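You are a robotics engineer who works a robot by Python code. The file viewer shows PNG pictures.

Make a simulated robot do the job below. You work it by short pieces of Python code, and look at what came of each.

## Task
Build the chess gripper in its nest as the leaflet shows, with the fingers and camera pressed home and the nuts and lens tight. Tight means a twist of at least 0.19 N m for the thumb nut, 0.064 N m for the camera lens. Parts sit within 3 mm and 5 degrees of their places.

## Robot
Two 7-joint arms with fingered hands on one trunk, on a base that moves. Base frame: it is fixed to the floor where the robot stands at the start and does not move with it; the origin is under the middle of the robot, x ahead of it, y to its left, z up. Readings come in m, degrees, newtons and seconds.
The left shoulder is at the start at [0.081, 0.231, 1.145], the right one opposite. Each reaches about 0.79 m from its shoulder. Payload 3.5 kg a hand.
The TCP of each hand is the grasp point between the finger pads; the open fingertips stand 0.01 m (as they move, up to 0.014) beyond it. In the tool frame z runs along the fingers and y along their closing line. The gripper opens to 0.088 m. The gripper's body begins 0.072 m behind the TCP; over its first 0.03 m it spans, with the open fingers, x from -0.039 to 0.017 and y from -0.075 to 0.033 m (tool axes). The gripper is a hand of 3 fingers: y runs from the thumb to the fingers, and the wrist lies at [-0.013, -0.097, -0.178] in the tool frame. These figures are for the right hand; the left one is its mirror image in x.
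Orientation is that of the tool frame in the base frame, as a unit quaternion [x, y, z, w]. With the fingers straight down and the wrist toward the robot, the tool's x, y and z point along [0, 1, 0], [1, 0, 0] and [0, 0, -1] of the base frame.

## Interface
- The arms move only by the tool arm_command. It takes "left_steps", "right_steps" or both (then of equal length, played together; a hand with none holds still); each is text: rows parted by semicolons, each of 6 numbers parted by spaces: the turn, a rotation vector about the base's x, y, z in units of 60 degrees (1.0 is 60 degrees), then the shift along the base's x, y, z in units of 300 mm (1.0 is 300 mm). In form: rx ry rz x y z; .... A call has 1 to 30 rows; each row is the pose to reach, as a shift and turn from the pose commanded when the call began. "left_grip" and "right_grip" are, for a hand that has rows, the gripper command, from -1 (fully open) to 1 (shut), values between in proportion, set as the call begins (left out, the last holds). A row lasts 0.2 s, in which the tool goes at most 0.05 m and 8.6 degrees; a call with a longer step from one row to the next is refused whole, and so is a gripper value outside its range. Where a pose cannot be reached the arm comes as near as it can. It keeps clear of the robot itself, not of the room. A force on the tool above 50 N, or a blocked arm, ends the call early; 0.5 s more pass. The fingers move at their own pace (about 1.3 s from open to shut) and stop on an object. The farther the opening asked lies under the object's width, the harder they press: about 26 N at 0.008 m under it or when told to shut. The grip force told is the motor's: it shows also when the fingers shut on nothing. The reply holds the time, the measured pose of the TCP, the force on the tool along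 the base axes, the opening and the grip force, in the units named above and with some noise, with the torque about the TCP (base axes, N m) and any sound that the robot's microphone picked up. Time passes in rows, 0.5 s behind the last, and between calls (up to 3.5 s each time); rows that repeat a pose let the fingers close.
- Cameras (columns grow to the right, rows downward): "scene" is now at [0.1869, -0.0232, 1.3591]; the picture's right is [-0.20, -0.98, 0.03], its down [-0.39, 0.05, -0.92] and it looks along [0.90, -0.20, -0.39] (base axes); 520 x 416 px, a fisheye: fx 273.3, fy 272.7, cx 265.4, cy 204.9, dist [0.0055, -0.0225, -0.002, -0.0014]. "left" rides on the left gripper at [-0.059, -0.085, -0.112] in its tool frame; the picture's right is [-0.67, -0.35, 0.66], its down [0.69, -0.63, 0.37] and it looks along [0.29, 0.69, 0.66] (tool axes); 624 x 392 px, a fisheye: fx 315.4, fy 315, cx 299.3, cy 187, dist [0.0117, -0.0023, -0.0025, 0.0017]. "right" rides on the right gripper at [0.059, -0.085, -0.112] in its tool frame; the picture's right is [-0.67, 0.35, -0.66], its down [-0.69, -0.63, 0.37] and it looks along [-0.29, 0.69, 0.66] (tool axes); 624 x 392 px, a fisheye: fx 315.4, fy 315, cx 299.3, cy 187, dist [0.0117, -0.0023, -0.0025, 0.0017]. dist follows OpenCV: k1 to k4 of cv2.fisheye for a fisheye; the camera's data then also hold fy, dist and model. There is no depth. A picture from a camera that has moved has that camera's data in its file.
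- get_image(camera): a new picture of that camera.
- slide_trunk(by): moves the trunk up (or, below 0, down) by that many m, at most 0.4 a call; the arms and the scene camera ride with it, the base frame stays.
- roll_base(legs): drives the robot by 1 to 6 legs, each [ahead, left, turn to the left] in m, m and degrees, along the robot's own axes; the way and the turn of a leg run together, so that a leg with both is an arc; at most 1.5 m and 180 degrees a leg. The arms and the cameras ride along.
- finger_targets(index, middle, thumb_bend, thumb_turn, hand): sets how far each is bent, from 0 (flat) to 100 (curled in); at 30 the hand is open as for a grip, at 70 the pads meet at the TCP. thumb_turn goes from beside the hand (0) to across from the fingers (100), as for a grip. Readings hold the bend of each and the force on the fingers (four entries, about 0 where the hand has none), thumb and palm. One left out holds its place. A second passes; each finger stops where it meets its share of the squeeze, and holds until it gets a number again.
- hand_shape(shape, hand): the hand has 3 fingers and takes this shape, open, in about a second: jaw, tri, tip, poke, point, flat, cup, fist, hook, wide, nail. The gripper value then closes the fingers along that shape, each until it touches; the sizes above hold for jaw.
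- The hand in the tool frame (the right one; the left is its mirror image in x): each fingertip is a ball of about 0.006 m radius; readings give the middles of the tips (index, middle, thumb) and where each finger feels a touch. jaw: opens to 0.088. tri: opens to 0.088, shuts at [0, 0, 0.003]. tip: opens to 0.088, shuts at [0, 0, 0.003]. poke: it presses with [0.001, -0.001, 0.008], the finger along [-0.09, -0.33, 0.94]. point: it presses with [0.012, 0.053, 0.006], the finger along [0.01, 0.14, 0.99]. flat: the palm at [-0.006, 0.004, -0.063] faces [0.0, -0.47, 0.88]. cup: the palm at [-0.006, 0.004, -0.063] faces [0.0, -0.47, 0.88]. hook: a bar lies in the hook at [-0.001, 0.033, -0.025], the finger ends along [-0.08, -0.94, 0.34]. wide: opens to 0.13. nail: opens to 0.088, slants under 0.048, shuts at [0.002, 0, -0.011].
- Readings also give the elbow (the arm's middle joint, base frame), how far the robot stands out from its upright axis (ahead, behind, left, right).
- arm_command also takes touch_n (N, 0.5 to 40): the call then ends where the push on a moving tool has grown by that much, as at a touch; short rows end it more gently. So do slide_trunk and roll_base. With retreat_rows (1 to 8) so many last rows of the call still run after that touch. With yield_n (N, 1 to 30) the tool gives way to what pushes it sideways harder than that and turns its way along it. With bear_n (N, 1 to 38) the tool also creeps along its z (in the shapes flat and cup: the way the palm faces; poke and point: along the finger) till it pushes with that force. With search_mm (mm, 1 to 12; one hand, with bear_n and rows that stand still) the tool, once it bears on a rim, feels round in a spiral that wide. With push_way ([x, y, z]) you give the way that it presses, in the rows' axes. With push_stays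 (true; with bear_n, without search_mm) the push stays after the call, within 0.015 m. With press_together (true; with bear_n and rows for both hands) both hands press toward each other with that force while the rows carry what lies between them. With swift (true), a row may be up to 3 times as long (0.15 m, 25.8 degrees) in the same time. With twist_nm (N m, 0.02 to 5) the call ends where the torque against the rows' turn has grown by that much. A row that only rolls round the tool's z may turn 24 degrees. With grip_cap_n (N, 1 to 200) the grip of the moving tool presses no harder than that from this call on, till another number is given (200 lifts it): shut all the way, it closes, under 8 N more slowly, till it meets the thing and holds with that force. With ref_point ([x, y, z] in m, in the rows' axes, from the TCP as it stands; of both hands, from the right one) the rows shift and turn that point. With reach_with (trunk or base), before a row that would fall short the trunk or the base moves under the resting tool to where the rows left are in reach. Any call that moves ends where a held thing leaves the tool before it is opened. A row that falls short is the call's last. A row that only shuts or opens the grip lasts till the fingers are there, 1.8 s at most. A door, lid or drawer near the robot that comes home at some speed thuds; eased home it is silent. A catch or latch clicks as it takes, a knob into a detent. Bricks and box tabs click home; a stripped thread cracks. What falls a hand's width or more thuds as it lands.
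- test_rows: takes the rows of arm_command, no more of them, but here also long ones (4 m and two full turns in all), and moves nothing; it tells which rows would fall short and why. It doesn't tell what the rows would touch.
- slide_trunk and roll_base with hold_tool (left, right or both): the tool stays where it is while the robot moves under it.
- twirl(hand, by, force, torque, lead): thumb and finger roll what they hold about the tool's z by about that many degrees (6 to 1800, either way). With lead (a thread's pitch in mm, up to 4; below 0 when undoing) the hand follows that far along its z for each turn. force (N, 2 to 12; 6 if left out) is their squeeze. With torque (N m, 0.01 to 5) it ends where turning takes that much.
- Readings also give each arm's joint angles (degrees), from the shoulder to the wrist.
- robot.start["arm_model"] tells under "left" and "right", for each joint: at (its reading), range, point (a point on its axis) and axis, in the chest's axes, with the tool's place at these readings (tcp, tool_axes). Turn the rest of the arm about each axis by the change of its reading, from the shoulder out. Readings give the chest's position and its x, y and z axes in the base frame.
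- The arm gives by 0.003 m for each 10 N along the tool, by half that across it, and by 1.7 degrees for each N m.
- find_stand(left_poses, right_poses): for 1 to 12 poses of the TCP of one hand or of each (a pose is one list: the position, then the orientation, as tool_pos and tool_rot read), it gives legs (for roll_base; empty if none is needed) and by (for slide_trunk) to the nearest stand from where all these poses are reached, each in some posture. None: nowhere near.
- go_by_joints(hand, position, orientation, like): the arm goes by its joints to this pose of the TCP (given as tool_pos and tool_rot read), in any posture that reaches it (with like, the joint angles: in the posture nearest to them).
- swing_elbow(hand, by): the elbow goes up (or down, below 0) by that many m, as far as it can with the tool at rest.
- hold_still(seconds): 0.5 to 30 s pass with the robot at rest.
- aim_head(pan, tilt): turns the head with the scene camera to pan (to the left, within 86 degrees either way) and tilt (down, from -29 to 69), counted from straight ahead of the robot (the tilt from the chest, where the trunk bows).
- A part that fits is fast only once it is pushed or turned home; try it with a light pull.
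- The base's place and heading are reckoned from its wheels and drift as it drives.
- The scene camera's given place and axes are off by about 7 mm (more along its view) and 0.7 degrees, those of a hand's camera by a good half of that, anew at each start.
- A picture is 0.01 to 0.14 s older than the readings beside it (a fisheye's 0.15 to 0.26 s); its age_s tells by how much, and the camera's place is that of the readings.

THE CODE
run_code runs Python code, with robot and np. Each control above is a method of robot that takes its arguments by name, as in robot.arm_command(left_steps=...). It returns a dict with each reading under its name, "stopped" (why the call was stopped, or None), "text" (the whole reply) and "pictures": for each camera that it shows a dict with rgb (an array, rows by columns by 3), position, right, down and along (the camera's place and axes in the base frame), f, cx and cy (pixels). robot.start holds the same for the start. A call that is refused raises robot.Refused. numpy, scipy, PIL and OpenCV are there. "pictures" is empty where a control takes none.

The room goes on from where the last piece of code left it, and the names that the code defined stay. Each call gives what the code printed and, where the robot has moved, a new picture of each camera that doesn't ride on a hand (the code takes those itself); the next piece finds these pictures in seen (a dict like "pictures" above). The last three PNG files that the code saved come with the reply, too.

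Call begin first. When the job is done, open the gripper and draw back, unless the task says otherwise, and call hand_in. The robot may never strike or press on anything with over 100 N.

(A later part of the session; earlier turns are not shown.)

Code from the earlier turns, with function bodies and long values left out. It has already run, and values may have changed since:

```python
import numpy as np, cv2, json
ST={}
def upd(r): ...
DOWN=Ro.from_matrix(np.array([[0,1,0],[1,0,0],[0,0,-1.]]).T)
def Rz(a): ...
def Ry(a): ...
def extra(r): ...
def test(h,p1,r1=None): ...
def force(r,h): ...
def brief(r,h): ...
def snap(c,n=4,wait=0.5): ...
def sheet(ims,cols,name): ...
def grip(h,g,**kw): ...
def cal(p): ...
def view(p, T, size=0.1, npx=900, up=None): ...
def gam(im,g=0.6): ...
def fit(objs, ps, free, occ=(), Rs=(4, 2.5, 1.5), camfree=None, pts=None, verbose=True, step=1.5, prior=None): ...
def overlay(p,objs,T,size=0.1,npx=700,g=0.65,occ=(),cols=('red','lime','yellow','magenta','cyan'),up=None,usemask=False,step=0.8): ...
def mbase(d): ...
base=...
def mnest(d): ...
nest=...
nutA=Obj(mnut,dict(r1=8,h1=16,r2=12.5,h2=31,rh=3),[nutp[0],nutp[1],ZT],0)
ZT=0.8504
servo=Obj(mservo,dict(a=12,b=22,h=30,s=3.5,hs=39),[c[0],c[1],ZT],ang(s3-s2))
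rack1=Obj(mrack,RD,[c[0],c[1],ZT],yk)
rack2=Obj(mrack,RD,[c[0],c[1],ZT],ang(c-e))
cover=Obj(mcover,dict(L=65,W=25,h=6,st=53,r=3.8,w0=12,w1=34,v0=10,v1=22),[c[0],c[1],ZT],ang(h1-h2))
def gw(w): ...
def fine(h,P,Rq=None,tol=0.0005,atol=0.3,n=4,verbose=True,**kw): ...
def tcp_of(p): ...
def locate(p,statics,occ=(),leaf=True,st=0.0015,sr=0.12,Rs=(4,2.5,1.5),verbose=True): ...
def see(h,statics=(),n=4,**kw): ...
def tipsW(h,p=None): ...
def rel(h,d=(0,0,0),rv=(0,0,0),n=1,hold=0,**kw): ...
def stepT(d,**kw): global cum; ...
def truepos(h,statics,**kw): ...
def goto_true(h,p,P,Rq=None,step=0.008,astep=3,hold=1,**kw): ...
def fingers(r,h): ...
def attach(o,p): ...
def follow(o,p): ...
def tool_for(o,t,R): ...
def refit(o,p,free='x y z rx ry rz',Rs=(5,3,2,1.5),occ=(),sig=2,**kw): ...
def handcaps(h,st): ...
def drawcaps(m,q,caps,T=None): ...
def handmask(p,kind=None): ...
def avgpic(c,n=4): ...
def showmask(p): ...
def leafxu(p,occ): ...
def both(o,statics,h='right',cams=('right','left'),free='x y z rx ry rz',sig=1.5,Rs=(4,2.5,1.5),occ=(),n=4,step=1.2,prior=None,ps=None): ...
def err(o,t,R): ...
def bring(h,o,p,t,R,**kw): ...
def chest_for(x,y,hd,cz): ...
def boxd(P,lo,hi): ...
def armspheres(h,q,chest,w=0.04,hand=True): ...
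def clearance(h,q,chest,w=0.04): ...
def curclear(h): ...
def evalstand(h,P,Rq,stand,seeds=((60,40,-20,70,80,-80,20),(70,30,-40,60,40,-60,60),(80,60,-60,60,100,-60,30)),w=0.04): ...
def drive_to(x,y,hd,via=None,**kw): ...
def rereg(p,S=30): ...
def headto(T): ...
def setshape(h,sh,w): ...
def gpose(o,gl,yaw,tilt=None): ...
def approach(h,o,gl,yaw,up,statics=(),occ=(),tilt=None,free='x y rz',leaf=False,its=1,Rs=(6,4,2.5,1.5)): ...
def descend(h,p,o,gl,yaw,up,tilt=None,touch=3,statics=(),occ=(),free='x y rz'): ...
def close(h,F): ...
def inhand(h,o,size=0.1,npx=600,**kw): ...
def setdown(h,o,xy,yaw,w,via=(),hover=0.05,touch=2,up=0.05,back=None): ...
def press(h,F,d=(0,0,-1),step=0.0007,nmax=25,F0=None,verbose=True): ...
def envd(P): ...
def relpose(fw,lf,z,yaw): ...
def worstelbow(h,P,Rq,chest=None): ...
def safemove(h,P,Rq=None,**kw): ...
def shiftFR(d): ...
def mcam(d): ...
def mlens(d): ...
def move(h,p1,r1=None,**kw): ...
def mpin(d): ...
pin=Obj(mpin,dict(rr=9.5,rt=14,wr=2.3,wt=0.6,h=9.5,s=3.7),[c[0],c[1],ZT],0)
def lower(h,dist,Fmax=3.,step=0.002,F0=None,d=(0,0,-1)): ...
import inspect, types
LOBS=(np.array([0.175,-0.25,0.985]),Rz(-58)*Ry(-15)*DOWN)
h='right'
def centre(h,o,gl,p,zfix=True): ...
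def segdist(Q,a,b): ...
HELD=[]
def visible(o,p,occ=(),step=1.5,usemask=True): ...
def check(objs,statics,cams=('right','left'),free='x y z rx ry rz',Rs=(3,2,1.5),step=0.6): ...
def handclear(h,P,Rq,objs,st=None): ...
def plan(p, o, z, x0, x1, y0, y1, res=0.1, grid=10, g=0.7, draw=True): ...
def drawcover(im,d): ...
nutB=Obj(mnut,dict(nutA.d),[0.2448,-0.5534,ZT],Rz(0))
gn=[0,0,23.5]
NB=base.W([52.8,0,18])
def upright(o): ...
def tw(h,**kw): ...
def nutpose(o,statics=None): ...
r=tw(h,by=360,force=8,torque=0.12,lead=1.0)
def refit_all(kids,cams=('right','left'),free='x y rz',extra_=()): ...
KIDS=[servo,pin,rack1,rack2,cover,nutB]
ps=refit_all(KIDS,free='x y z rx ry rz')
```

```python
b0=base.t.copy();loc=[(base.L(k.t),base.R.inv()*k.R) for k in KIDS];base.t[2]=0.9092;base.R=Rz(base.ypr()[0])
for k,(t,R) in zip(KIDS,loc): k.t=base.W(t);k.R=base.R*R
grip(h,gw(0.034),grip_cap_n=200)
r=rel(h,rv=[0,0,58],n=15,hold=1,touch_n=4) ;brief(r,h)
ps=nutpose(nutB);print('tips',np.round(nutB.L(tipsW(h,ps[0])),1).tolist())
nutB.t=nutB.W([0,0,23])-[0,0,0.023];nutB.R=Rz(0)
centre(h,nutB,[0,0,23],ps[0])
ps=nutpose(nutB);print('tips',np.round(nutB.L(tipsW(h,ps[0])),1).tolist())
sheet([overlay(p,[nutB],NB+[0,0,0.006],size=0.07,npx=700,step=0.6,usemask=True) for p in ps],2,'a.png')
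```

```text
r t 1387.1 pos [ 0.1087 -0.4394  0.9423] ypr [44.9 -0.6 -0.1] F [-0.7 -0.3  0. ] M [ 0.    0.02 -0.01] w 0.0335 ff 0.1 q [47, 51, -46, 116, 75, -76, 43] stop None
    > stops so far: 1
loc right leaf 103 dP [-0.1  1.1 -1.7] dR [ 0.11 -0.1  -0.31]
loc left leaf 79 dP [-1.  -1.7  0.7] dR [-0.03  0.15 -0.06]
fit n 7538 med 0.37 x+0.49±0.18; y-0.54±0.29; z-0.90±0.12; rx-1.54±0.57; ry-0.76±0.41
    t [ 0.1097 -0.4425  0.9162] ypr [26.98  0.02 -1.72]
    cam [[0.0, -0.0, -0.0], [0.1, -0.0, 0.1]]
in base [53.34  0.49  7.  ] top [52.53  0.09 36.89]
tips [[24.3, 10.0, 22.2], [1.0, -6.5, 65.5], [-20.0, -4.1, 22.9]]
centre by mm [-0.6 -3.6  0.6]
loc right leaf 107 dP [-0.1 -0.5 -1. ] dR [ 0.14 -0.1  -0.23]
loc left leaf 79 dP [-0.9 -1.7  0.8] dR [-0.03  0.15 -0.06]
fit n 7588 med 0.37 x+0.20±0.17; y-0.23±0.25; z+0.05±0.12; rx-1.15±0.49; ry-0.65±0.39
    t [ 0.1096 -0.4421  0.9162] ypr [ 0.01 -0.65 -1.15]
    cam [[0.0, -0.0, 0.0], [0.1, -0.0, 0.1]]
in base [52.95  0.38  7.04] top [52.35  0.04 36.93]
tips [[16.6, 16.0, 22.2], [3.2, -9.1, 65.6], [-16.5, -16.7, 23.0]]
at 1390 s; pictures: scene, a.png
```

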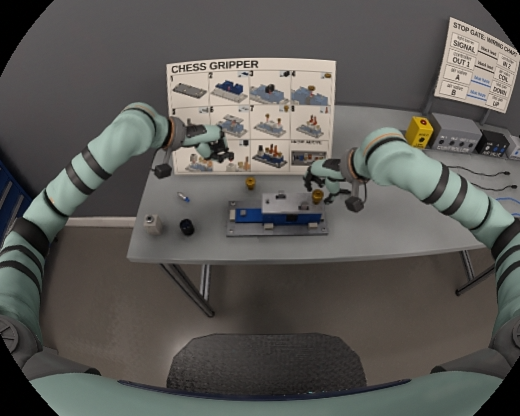

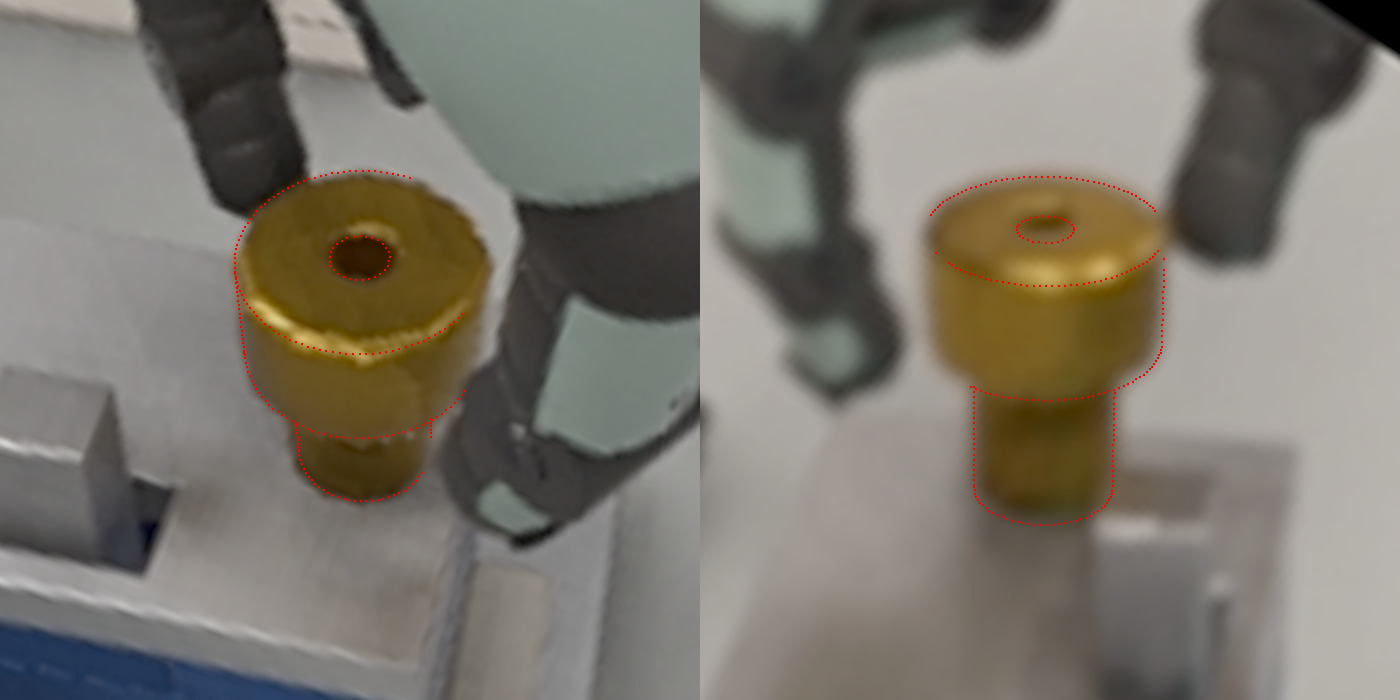

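```python
def torq(h,n=6):
    M=[];F=[]
    for i in range(n):
        r=upd(robot.hold_still(seconds=0.5));M.append(r[h+'_moment'][2]);F.append(force(r,h))
    return np.mean(M),np.std(M,ddof=1)/np.sqrt(n),np.mean(F,0)
M0,s0,F0=torq(h,10);print('zero',M0,s0,F0)
grip(h,gw(0.027));r=close(h,22)
print(torq(h,4))
def tighten(h,goal,M0,step=3,nmax=12,n=3,Fmax=8):
    tot=0
    for i in range(nmax):
        r=rel(h,rv=[0,0,-step],n=1,hold=1);tot+=step
        m,s,F=torq(h,n);print('%d deg  M %.3f +-%.3f F'%(tot,m-M0,s),np.round(F,1),'w',ST[h+'_gripper_width'],np.round(ST[h+'_finger forces'],1)[[0,4]],np.round(np.array(ST[h+'_fingertips'])[[0,2],0]*1000,1),[x for x in extra(r) if 'touch' not in x and 'stops so' not in x])
        if m-M0>=goal or np.linalg.norm(F)>Fmax or r['stopped']: break
    return m-M0
m=tighten(h,0.2,M0,nmax=10)
```

```text
zero -0.0020000000000000018 0.0075718777944003635 [ 0.0675 -0.0997  0.081 ]
r t 1397.1 pos [ 0.1089 -0.4408  0.9423] ypr [44.7 -0.7  0.1] F [0.  0.1 0.1] M [ 0.01 -0.01  0.05] w 0.0178 ff 22.2 q [46, 52, -45, 117, 75, -76, 42] stop None
    > right_touch: [[0.0, 0.0119, 0.0032], -, [-0.0002, -0.0113, 0.002]]
    > stops so far: 1
   fingers [20.8, 0.0, 0.0, 0.0, 20.4, 0.0] [[0.0007, 0.0149, 0.0029], [-0.0065, -0.0032, -0.0438], [-0.0005, -0.014, 0.0016]] [62.0, 96.0, 62.0, 100.0]
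(np.float64(0.02), np.float64(0.00408248290463863), array([-0.1737,  0.3306, -0.1675]))
3 deg  M 0.052 +-0.021 F [-1.1  0.7 -0.2] w 0.0171 [20.7 20.9] [ 0.7 -1.1] []
6 deg  M 0.129 +-0.007 F [-0.7  0.8  0.1] w 0.0167 [21.1 20.9] [ 0.7 -1.1] []
9 deg  M 0.179 +-0.003 F [-0.  -0.2 -0.1] w 0.0168 [21.3 21.6] [ 0.8 -1.1] []
12 deg  M 0.195 +-0.009 F [ 0.4 -0.3  0.1] w 0.0167 [22.2 22.2] [-0.1  1.2] []
15 deg  M 0.192 +-0.010 F [ 0.3 -1.   1.4] w 0.0171 [21.8 22.4] [ 1.  -0.3] []
18 deg  M 0.219 +-0.013 F [ 0.2 -0.4  0.8] w 0.0171 [22.1 22.4] [ 1.  -0.3] []
at 1412 s; pictures: scene
```

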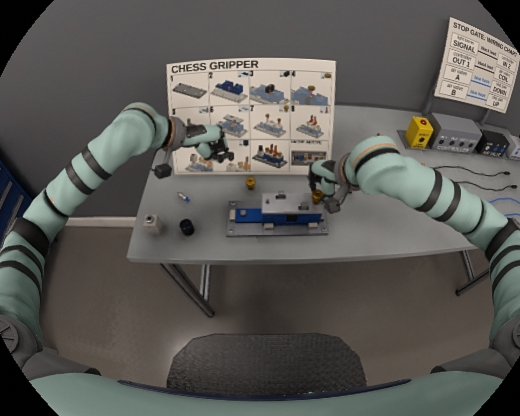

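```python
m=tighten(h,0.265,M0,step=3,nmax=10,n=4)
print(torq(h,8))
```

```text
3 deg  M 0.222 +-0.012 F [ 0.2 -0.2 -0.2] w 0.0171 [22.  22.4] [ 1.  -0.3] []
6 deg  M 0.252 +-0.006 F [-0.  -0.5  1.2] w 0.0164 [21.6 22.1] [0.2 1.3] []
9 deg  M 0.239 +-0.007 F [-1.8 -0.2  0.7] w 0.0164 [21.3 23.1] [0.9 0.3] []
12 deg  M 0.244 +-0.013 F [-0.5  0.3  0.1] w 0.0163 [21.7 22.4] [0.9 0.3] []
15 deg  M 0.252 +-0.015 F [-0.4 -0.4  0.2] w 0.0162 [22.1 22.8] [ 0.9 -1.6] []
18 deg  M 0.260 +-0.009 F [-0.3 -0.1  0.2] w 0.0161 [22.6 23.1] [-0.8 -1.6] []
21 deg  M 0.275 +-0.007 F [0.1 0.5 0.1] w 0.0161 [22.3 22.5] [-0.8  0. ] []
(np.float64(0.27375000000000005), np.float64(0.005649747149841559), array([ 0.1361,  0.529 , -0.0425]))
at 1435 s; pictures: scene
```

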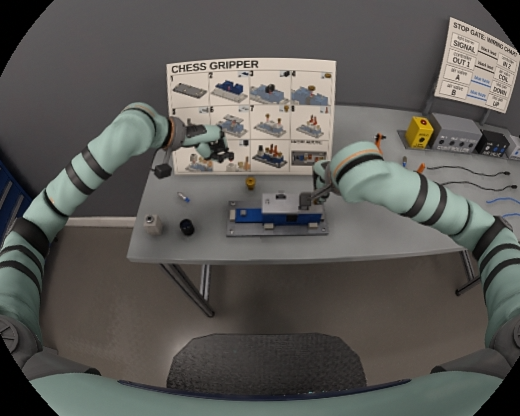

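```python
rel(h,rv=[0,0,5],n=2)
r=grip(h,gw(0.04),grip_cap_n=200);brief(r,h);HELD[:]=[]
r=rel(h,[0,0,0.045],n=8,touch_n=4);brief(r,h)
ps=refit_all(KIDS)
ps=nutpose(nutB)
sheet([overlay(p,[nutB,cover,base],base.W([20,0,10]),size=0.12,npx=800,step=0.6,usemask=True,occ=[rack1,rack2]) for p in ps],2,'a.png')
move('left',[0.10,-0.12,1.04],Rz(-50)*Ry(-15)*DOWN,step=0.02,astep=4,quiet=True)
move('left',[0.05,-0.03,1.04],Rz(-40)*Ry(-15)*DOWN,step=0.02,astep=4,quiet=True)
move(h,[0.13,-0.38,0.995],Rz(45)*DOWN,step=0.02,astep=4,quiet=True)
move(h,[0.19,-0.30,0.975],Rz(75)*DOWN,step=0.02,astep=4,quiet=True);print(curclear(h))
nutA.t[2]=ZT
p=approach(h,nutA,gn,75,0.03,leaf=True,free='x y');print(curclear(h))
sheet([overlay(p,[nutA],nutA.W([0,0,15]),size=0.07,npx=700,step=0.5)],1,'b.png')
```

```text
r t 1436.9 pos [ 0.1098 -0.4416  0.9421] ypr [10.9 -0.2  0.1] F [-0.2 -0.2 -0.6] M [-0.02 -0.03  0.03] w 0.0388 ff 0.0 q [48, 45, -49, 122, 64, -103, 93] stop None
    > stops so far: 1
r t 1439.2 pos [ 0.1106 -0.4408  0.9872] ypr [10.6 -0.2  0.1] F [ 0.1 -0.2  1.1] M [-0.01  0.    0.01] w 0.0387 ff 0.1 q [53, 47, -46, 124, 74, -109, 97] stop None
    > stops so far: 1
loc right leaf 91 dP [ 1.1  0.9 -0.4] dR [ 0.01 -0.15 -0.21]
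loc left leaf 79 dP [-1.1 -1.8  0.3] dR [-0.06 -0.02 -0.05]
fit n 3917 med 0.3 x+0.13±0.06; y-0.02±0.07; rz-0.16±0.04
    t [ 0.1092 -0.3891  0.9092] ypr [-90.04   0.     0.  ]
    cam [[0.0, -0.1, -0.0], [0.1, -0.0, -0.0]]
base in nest [ 0.99  0.46 48.65] [-0.38  0.    0.  ]
loc right leaf 91 dP [ 1.2  0.7 -0.3] dR [ 0.04 -0.12 -0.16]
loc left leaf 79 dP [-0.8 -1.8  0.6] dR [-0.06  0.1  -0.08]
fit n 7846 med 0.34 x-0.16±0.18; y+0.01±0.29; z-0.02±0.14; rx+0.26±0.57; ry+0.17±0.42
    t [ 0.1094 -0.4421  0.9162] ypr [-0.15 -0.48 -0.89]
    cam [[0.0, -0.1, -0.0], [0.3, -0.1, 0.3]]
in base [52.94  0.22  7.01] top [52.48 -0.03 36.91]
[(0.094, 'leaf', 'knuckle'), (0.094, 'rib', 'knuckle'), (0.18, 'table', 'palm')]
loc right leaf 6 dP [0. 0. 0.] dR [0. 0. 0.]
fit n 182 med 0.38 x+0.41±0.09; y+0.77±0.10
    t [ 0.202  -0.2938  0.8504] ypr [0. 0. 0.]
[(0.051, 'leaf', 'knuckle'), (0.07, 'rib', 'knuckle'), (0.113, 'table', 'palm')]
at 1452 s; pictures: scene, a.png, b.png
```

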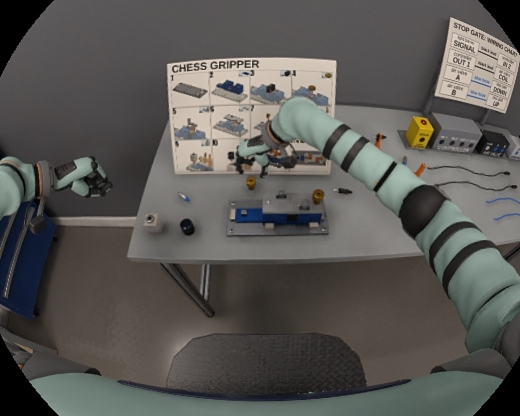

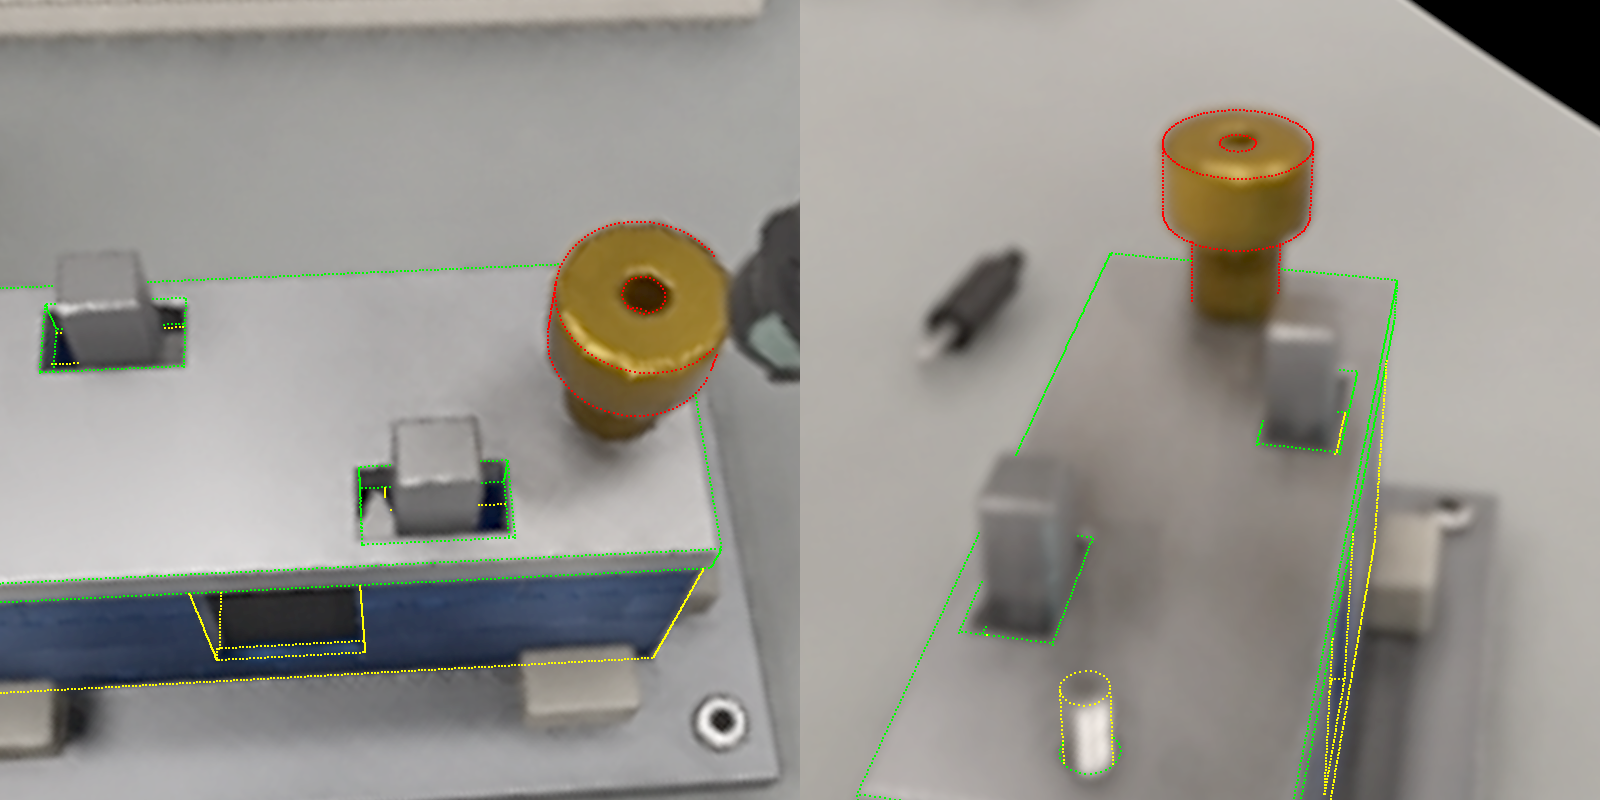

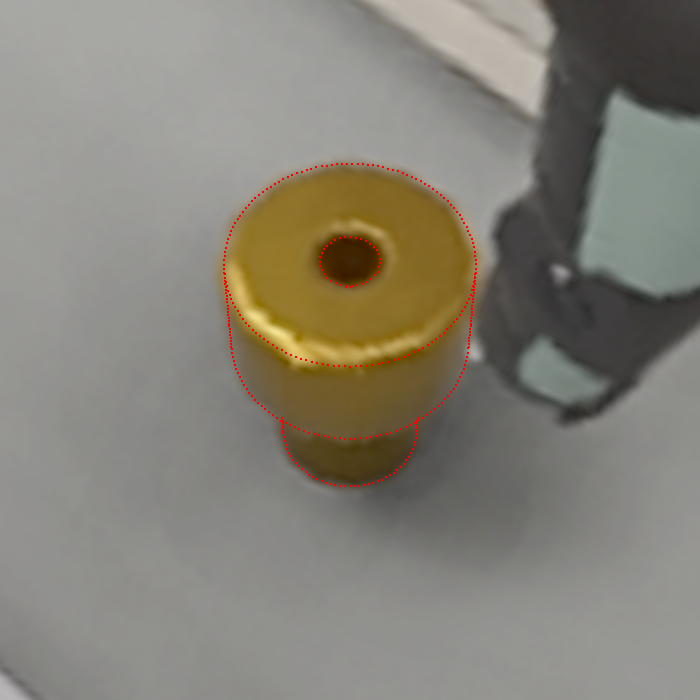

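```python
p=descend(h,p,nutA,gn,75,0.018,touch=4,free='x y')
centre(h,nutA,gn,p)
p=cal(snap(h));fit(nutA,[p],'x y',Rs=(3,2,1.5),step=0.6);print('tips in part frame',np.round(nutA.L(tipsW(h,p)),1).tolist());attach(nutA,p)
grip(h,gw(0.029));r=close(h,8);HELD[:]=[('right',nutA)]
r=rel(h,[0,0,0.012],n=4,hold=2);brief(r,h);fingers(r,h)
p=inhand(h,nutA,free='x y z rx ry')
print('tips in part frame',np.round(nutA.L(tipsW(h,p)),1).tolist())
sheet([overlay(p,[nutA],nutA.W([0,0,15]),size=0.07,npx=700,step=0.5,usemask=True)],1,'b.png')
assert ST['right_finger forces'][0]>4
NA=base.W([-52.8,0,18]);NR=Rz(-30)
t,R=tool_for(nutA,NA,NR);print(t,test(h,t,R))
move(h,[0.195,-0.297,0.985],None,step=0.012,quiet=True)
move(h,[t[0],t[1],0.985],R,step=0.018,astep=3,quiet=True)
r=move(h,t+[0,0,0.009],R,step=0.008,touch_n=4)
move('left',[0.12,-0.12,1.02],Rz(-50)*Ry(-15)*DOWN,step=0.02,astep=4,quiet=True)
move('left',[0.175,-0.18,0.985],LOBS[1],step=0.02,astep=4,quiet=True)
ST7=[nest,base,cover,rack1,rack2]
ps=both(nutA,ST7,step=0.7,Rs=(4,3,2,1.5),free='x y z rx ry',occ=[nutB]);err(nutA,NA,upright(nutA))
sheet([overlay(p,[nutA,base,cover,rack1],NA+[0,0,0.012],size=0.08,npx=800,step=0.6,usemask=True,occ=[rack2,nutB]) for p in ps],2,'a.png')
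```

```text
fit n 168 med 0.4 x-0.48±0.09; y-1.02±0.10
    t [ 0.2015 -0.2948  0.8504] ypr [0. 0. 0.]
r t 1454.6 pos [ 0.2033 -0.2939  0.8767] ypr [75.4 -0.2 -0.1] F [0.2 0.5 0.1] M [-0.02  0.03  0.01] w 0.0387 ff 0.0 q [60, 16, -45, 62, 90, -72, -14] stop None
    > stops so far: 1
fit n 157 med 0.55 x-0.48±0.09; y+0.52±0.12
    t [ 0.201  -0.2943  0.8504] ypr [0. 0. 0.]
tips in part frame [[6.8, 26.0, 23.2], [7.1, -4.3, 67.0], [-6.8, -25.0, 24.6]]
centre by mm [ 0.  -0.5 -0.4]
fit n 205 med 0.55 x+1.77±0.09; y+1.57±0.10
    t [ 0.2028 -0.2927  0.8504] ypr [0. 0. 0.]
tips in part frame [[6.1, 24.8, 23.7], [6.3, -5.6, 67.5], [-7.7, -26.2, 25.1]]
r t 1458.6 pos [ 0.2013 -0.294   0.8754] ypr [75.4 -0.2 -0.1] F [-0.1  0.1  0.1] M [-0.03 -0.    0.05] w 0.0201 ff 7.7 q [60, 16, -45, 61, 90, -72, -15] stop None
    > right_touch: [[0.0004, 0.0106, 0.0026], -, [0.0006, -0.0123, 0.0019]]
    > stops so far: 1
   fingers [7.4, 0.1, 0.1, 0.0, 7.5, 0.1] [[0.0002, 0.0151, 0.0032], [-0.0069, -0.0026, -0.0443], [0.0002, -0.0162, 0.0016]] [61.0, 97.0, 60.0, 100.0]
r t 1459.9 pos [ 0.2031 -0.2935  0.8887] ypr [75.4 -0.2 -0.1] F [ 0.3 -0.1 -0.7] M [-0.   -0.01  0.02] w 0.0188 ff 8.4 q [61, 16, -45, 63, 90, -73, -13] stop None
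    > right_touch: [[0.0001, 0.011, 0.0032], -, [-0.0001, -0.0119, 0.0018]]
    > stops so far: 1
   fingers [6.8, 0.1, 0.0, 0.0, 6.7, 0.0] [[0.0002, 0.0151, 0.0032], [-0.0071, -0.0019, -0.0489], [0.0002, -0.0162, 0.0016]] [62.0, 100.0, 61.0, 100.0]
fit n 143 med 0.32 x-0.00±0.39; y-0.54±0.49; z+0.03±0.72; rx-0.65±0.51; ry+0.06±0.37
    t [ 0.2039 -0.2941  0.862 ] ypr [ 0.11  0.17 -0.62]
   moved in hand mm [-0.1 -0.5 -0. ] deg [ 0.6 -0.1 -0. ]
tips in part frame [[3.0, 14.3, 24.8], [5.5, -4.7, 76.6], [-5.0, -16.0, 25.9]]
[ 0.1085 -0.3364  0.9549] every row is in reach
r t 1466.5 pos [ 0.1114 -0.3387  0.9639] ypr [45.1 -0.7 -0.3] F [-0.3 -0.  -0.8] M [ 0.01  0.04 -0.01] w 0.0189 ff 8.4 q [56, 35, -49, 111, 72, -88, 55] stop None
    > right_touch: [[-0.0005, 0.0117, 0.0031], -, [0.0001, -0.0116, 0.0016]]
    > stops so far: 1
   err mm [ 2.9 -2.3 -0. ] deg 0.27
loc right leaf 55 dP [ 0.2 -1.5 -0.6] dR [ 0.07 -0.05 -0.26]
loc left leaf 130 dP [ 0.2 -1.6  1.7] dR [ 0.07  0.06 -0.03]
fit n 6351 med 0.43 x-1.25±0.13; y-0.63±0.17; z+1.69±0.12; rx-0.59±0.42; ry-0.18±0.33
    t [ 0.1119 -0.3407  0.9379] ypr [-30.18  -0.65  -0.46]
    cam [[0.0, 0.0, 0.0], [0.1, -0.1, 0.1]]
to target mm [ -2.6   4.3 -10.7] deg [0.72 0.33 0.01]
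at 1470 s; pictures: scene, b.png, a.png
```

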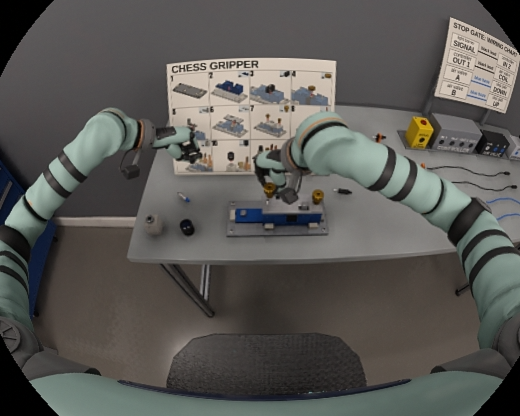

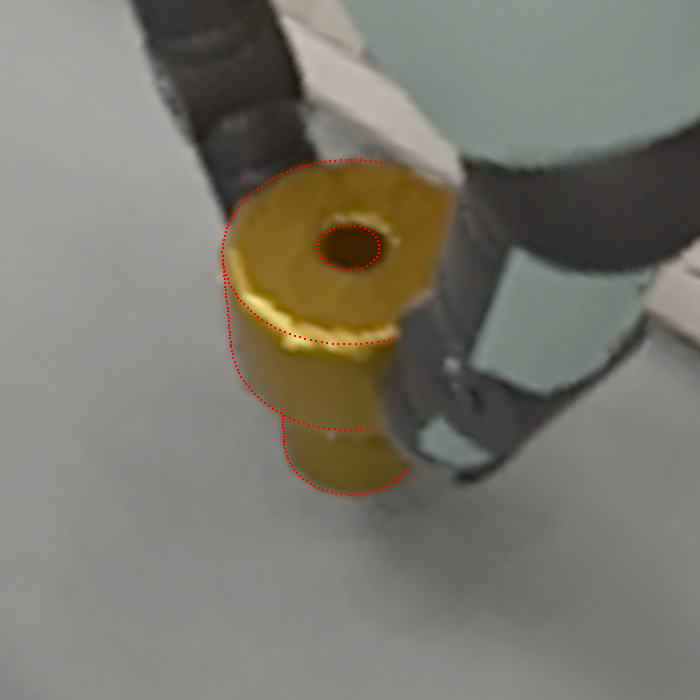

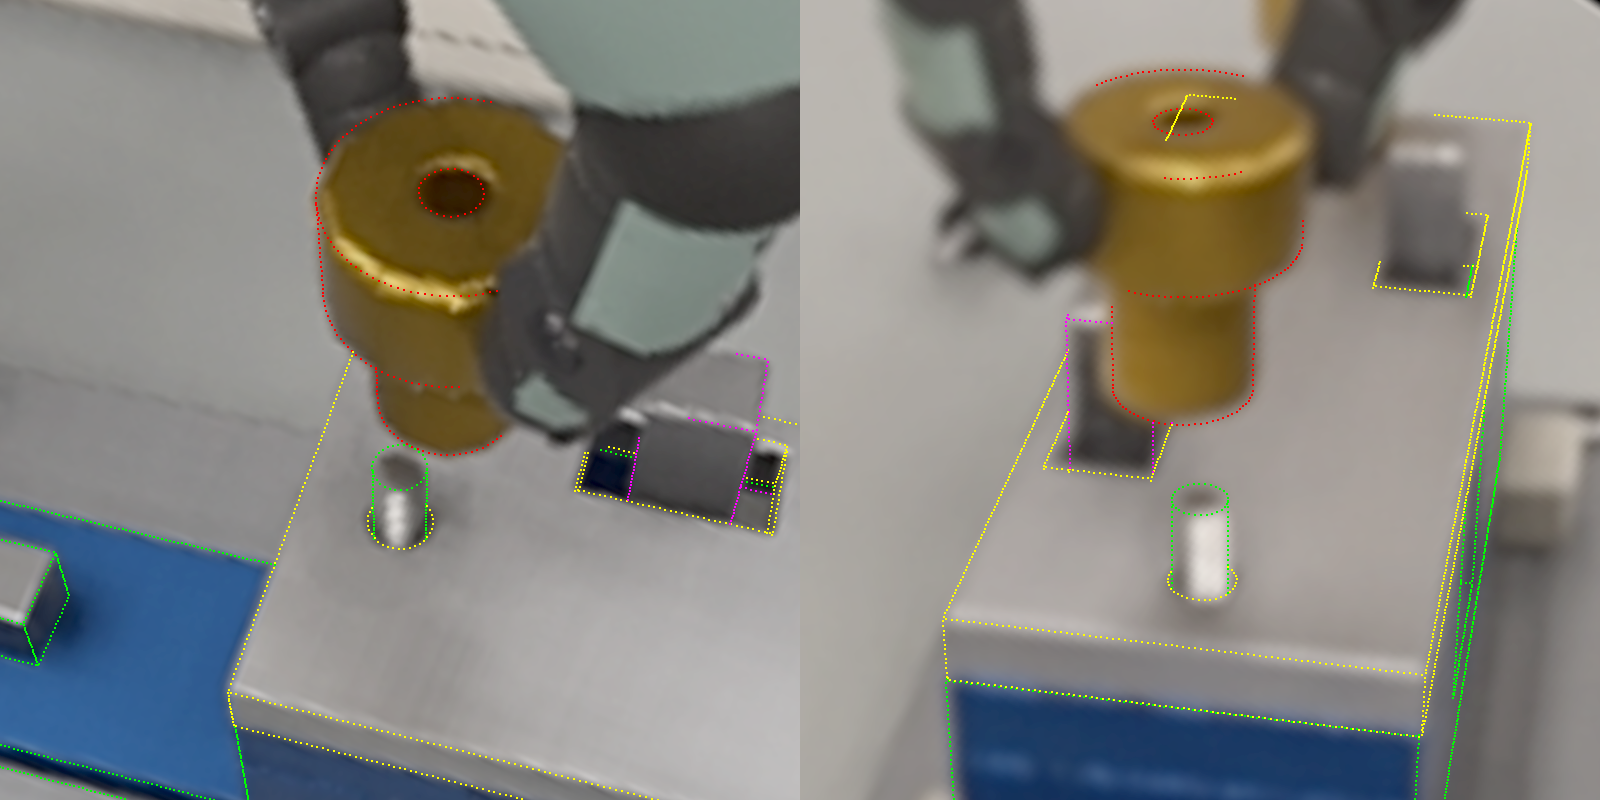

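```python
def align(h,o,T,dz,statics,occ=(),free='x y z rx ry',tol=0.0004,n=4,Rfun=None,gain=0.8,**kw):
    global ps
    for i in range(n):
        Rt=Rfun() if Rfun else upright(o)
        d=T+[0,0,dz]-o.t;g=1 if np.linalg.norm(d[:2])>0.002 else gain
        tgt=o.t+d*[g,g,1]
        if i and np.degrees((Rt*o.R.inv()).magnitude())<0.8: Rt=o.R
        bring(h,o,ps[0],tgt,Rt,astep=1,step=0.004)
        ps=both(o,statics,h=h,cams=(h,'left' if h=='right' else 'right'),step=0.7,Rs=(3,2,1.5),free=free,occ=occ,**kw);err(o,T,Rfun() if Rfun else upright(o))
        if np.linalg.norm((o.t-T)[:2])<tol: break
align(h,nutA,NA,0.0025,ST7,occ=[nutB])
F0=force(upd(robot.hold_still(seconds=0.8)),h)
r=lower(h,0.012,Fmax=2.8,step=0.0008,F0=F0);brief(r,h);fingers(r,h)
ps=both(nutA,ST7,step=0.7,Rs=(3,2,1.5),free='x y z rx ry',occ=[nutB]);err(nutA,NA,upright(nutA))
sheet([overlay(p,[nutA,base,cover,rack1],NA+[0,0,0.008],size=0.07,npx=800,step=0.6,usemask=True,occ=[rack2,nutB]) for p in ps],2,'a.png')
```

```text
loc right leaf 52 dP [-1.5 -0.7 -0.6] dR [ 0.05 -0.04 -0.23]
loc left leaf 130 dP [ 0.  -1.6  1.8] dR [ 0.07  0.06 -0.04]
fit n 5936 med 0.41 x-0.22±0.13; y-0.11±0.18; z+0.01±0.12; rx-0.59±0.42; ry+0.44±0.34
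    t [ 0.1087 -0.3365  0.9305] ypr [-30.18   0.04  -0.45]
    cam [[0.0, -0.0, 0.0], [0.1, -0.1, 0.0]]
to target mm [ 0.6  0.2 -3.3] deg [ 0.37 -0.26 -0.  ]
loc right leaf 50 dP [ 1.1 -1.5 -0.3] dR [ 0.2 -0.1 -0.3]
loc left leaf 130 dP [ 0.  -1.6  1.8] dR [ 0.07  0.06 -0.04]
fit n 5882 med 0.44 x-0.02±0.13; y-0.06±0.18; z+0.03±0.12; rx-0.10±0.43; ry+0.02±0.34
    t [ 0.1089 -0.3369  0.9288] ypr [-30.2   -0.02  -0.55]
    cam [[0.0, -0.0, 0.0], [0.0, -0.1, 0.0]]
to target mm [ 0.4  0.5 -1.6] deg [ 0.48 -0.26  0.  ]
loc right leaf 51 dP [ 0.4 -0.8  0.3] dR [ 0.16 -0.11 -0.23]
loc left leaf 130 dP [ 0.  -1.6  1.8] dR [ 0.07  0.06 -0.04]
fit n 5908 med 0.43 x+0.29±0.14; y-0.22±0.18; z-0.02±0.12; rx-0.04±0.42; ry-0.05±0.37
    t [ 0.1093 -0.3365  0.929 ] ypr [-30.19  -0.07  -0.55]
    cam [[0.0, -0.0, 0.0], [0.0, -0.1, 0.0]]
to target mm [-0.   0.2 -1.8] deg [ 0.51 -0.21  0.  ]
lower 9.6 mm [[0.1, 0.0, -0.1], [0.0, 0.3, -0.3], [0.2, 0.0, -0.2], [0.1, 0.2, 0.0], [-0.1, 0.0, 0.0], [-0.1, 0.1, 0.4], [-0.7, -0.4, 0.4], [-0.9, -0.5, -0.5], [-1.1, -1.2, 0.3], [-0.1, -0.9, 0.5], [0.0, -1.4, 1.2], [-0.8, -1.2, 3.6]]
r t 1483.8 pos [ 0.1099 -0.3343  0.9448] ypr [45.2 -1.3  0.5] F [-0.8 -1.4  3. ] M [-0.01 -0.02 -0.05] w 0.0181 ff 7.9 q [53, 33, -50, 110, 69, -85, 54] stop None
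    > right_touch: [[-0.0013, 0.0112, 0.0026], -, [0.0008, -0.0126, 0.0016]]
    > stops so far: 1
   fingers [6.1, 0.0, 0.0, 0.1, 8.2, 0.0] [[0.0002, 0.0151, 0.0032], [-0.0071, -0.0019, -0.0489], [-0.0013, -0.0166, 0.0018]] [61.0, 100.0, 61.0, 100.0]
loc right leaf 50 dP [ 0.4 -0.5  0.4] dR [ 0.21 -0.   -0.18]
loc left leaf 130 dP [ 0.  -1.7  1.8] dR [ 0.06  0.06 -0.05]
fit n 5669 med 0.42 x+0.04±0.13; y-0.43±0.17; z+0.63±0.12; rx-0.44±0.39; ry+0.27±0.34
    t [ 0.1091 -0.3362  0.9209] ypr [-30.2   -0.11  -1.02]
    cam [[0.0, -0.1, 0.1], [0.0, -0.1, 0.1]]
to target mm [ 0.2 -0.2  6.3] deg [ 0.94 -0.42  0.  ]
at 1484 s; pictures: scene, a.png
```

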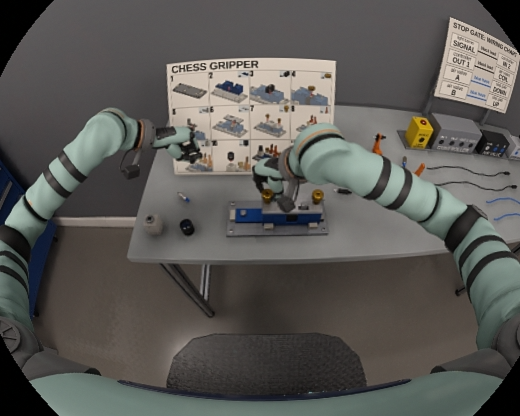

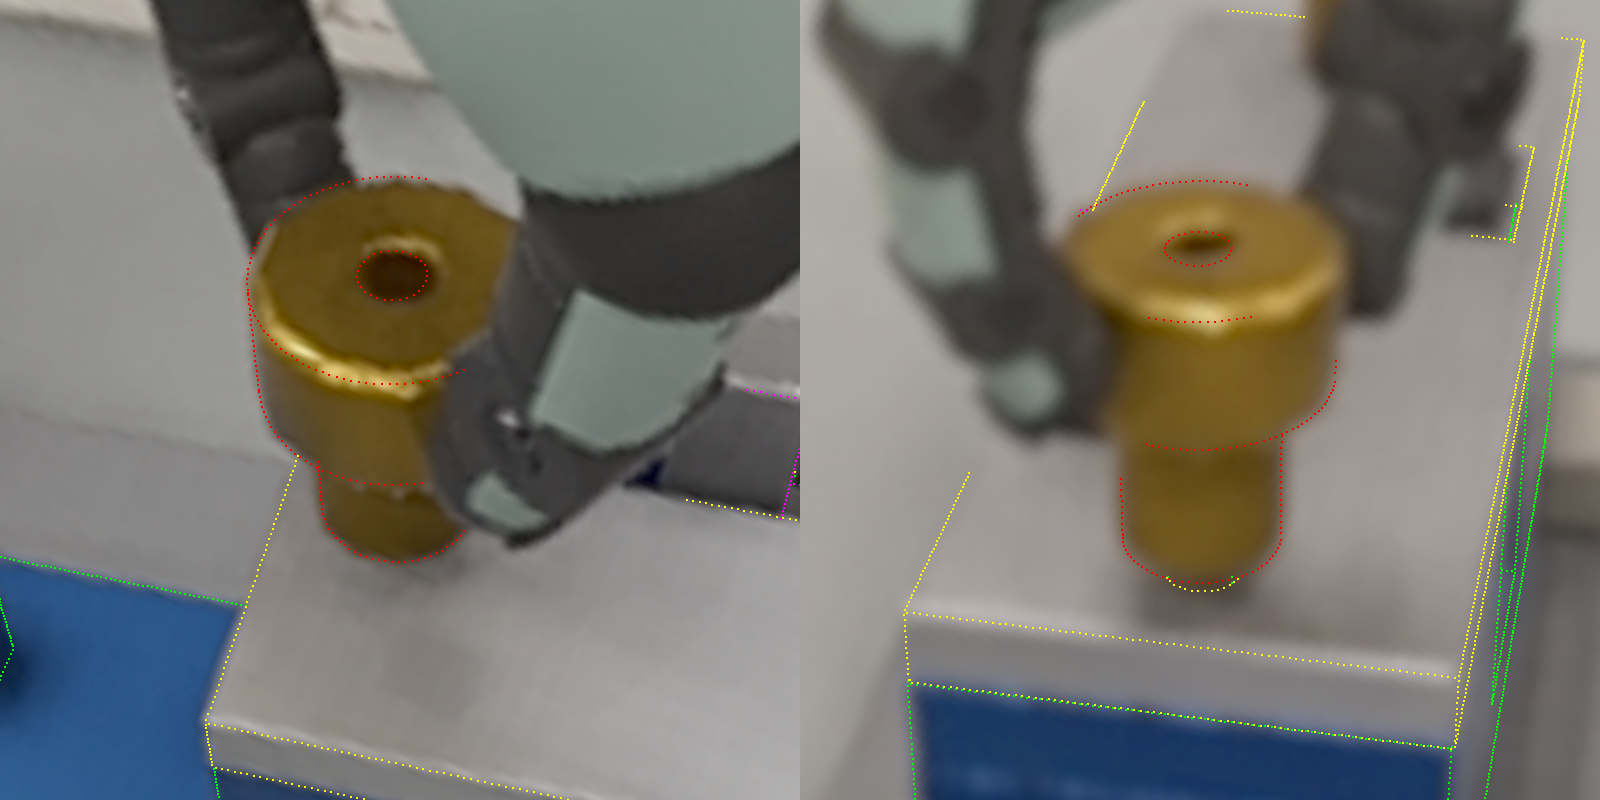

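```python
rel(h,[-0.0003,-0.0006,0.0003],n=1)
r=tw(h,by=900,force=7,torque=0.12,lead=1.0)
ps=nutpose(nutA);print('tips',np.round(nutA.L(tipsW(h,ps[0])),1).tolist())
sheet([overlay(p,[nutA,cover],NA+[0,0,0.008],size=0.07,npx=700,step=0.6,usemask=True,occ=[rack1]) for p in ps],2,'a.png')
```

```text
r t 1530.4 pos [ 0.1088 -0.3339  0.9443] ypr [45.2 -1.3  0.5] F [-0.1 -0.3 -0.2] M [-0.01  0.    0.01] w 0.0254 ff 0.0 q [53, 33, -50, 110, 68, -85, 53] stop None
    > stops so far: 1
    > fingers rolled: 905.0
    > strokes: 23
   fingers [0.0, 0.0, 0.1, 0.0, 0.0, 0.0] [[0.0047, 0.0188, 0.0037], [-0.0069, -0.0015, -0.0428], [-0.0058, -0.0193, 0.0032]] [58.0, 96.0, 60.0, 100.0]
loc right leaf 45 dP [ 1.2 -1.3  0.6] dR [ 0.09 -0.1  -0.26]
loc left leaf 132 dP [ 0.1 -1.6  1.8] dR [ 0.05  0.06 -0.05]
fit n 5564 med 0.43 x-0.29±0.13; y+0.26±0.18; z-3.08±0.12; rx+0.15±0.40; ry+2.14±0.31
    t [ 0.1088 -0.3359  0.9178] ypr [-30.22   1.82  -1.97]
    cam [[0.0, 0.0, -0.0], [0.1, -0.1, 0.1]]
in base [-53.22  -0.49   8.58] top [-53.63   0.85  38.45]
tips [[4.3, 20.1, 22.3], [5.0, -7.2, 65.6], [-6.0, -20.0, 20.6]]
at 1531 s; pictures: scene, a.png
```

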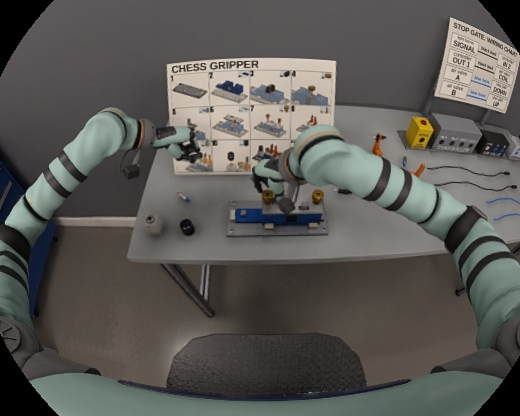

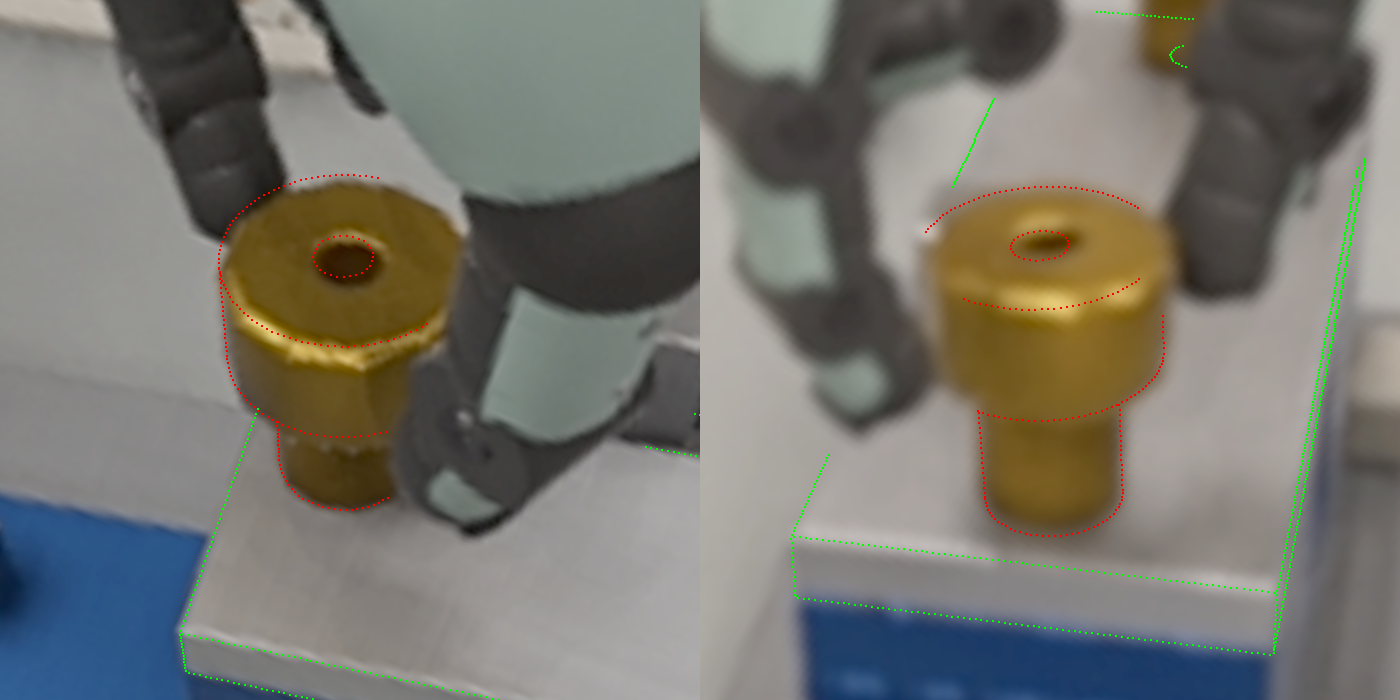

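```python
rel(h,[0,0,0.0012],n=1)
r=tw(h,by=600,force=8,torque=0.12,lead=1.0)
nutA.t=base.W([-52.8,0,7.3]);nutA.R=Rz(0)
if nutA not in KIDS: KIDS.append(nutA)
ps=refit_all(KIDS)
ps=nutpose(nutA);print('tips',np.round(nutA.L(tipsW(h,ps[0])),1).tolist())
sheet([overlay(p,[nutA,cover],NA+[0,0,0.008],size=0.07,npx=700,step=0.6,usemask=True,occ=[rack1]) for p in ps],2,'a.png')
```

```text
r t 1568.6 pos [ 0.1102 -0.3338  0.9444] ypr [40.7 -0.8  1.2] F [-0.   0.1 -0.3] M [0.01 0.01 0.03] w 0.0305 ff 0.1 q [55, 34, -52, 110, 67, -86, 60] stop the twist at the wrist rose to the torque asked for
    > stops so far: 1
    > fingers rolled: 347.0
    > strokes: 10
   fingers [0.1, 0.0, 0.0, 0.1, 0.1, 0.0] [[0.0, 0.0213, 0.0038], [-0.008, -0.0032, -0.04], [-0.0005, -0.0216, 0.0024]] [55.0, 93.0, 55.0, 100.0]
loc right leaf 52 dP [ 0.5  0.4 -0.5] dR [ 0.14 -0.01 -0.27]
loc left leaf 132 dP [ 0.  -1.6  1.6] dR [ 0.04 -0.   -0.06]
fit n 3766 med 0.41 x-0.35±0.07; y+0.39±0.08; rz+0.17±0.05
    t [ 0.1089 -0.3888  0.9092] ypr [-89.86   0.     0.  ]
    cam [[-0.0, 0.1, 0.1], [0.2, 0.1, -0.2]]
base in nest [ 0.59  0.11 48.65] [-0.2  0.   0. ]
loc right leaf 52 dP [ 0.5  0.5 -0.6] dR [ 0.14 -0.03 -0.27]
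loc left leaf 132 dP [ 0.1 -1.5  1.6] dR [ 0.03  0.02 -0.08]
fit n 5485 med 0.4 x+0.07±0.14; y-0.22±0.22; z+0.10±0.11; rx-1.14±0.47; ry-0.38±0.34
    t [ 0.1088 -0.3362  0.9166] ypr [ 0.18 -0.38 -1.15]
    cam [[-0.0, 0.1, 0.0], [0.0, -0.1, -0.0]]
in base [-52.58   0.07   7.4 ] top [-53.18  -0.13  37.29]
tips [[18.1, 15.1, 24.4], [4.5, -7.5, 66.3], [-14.3, -13.0, 24.8]]
at 1571 s; pictures: scene, a.png
```

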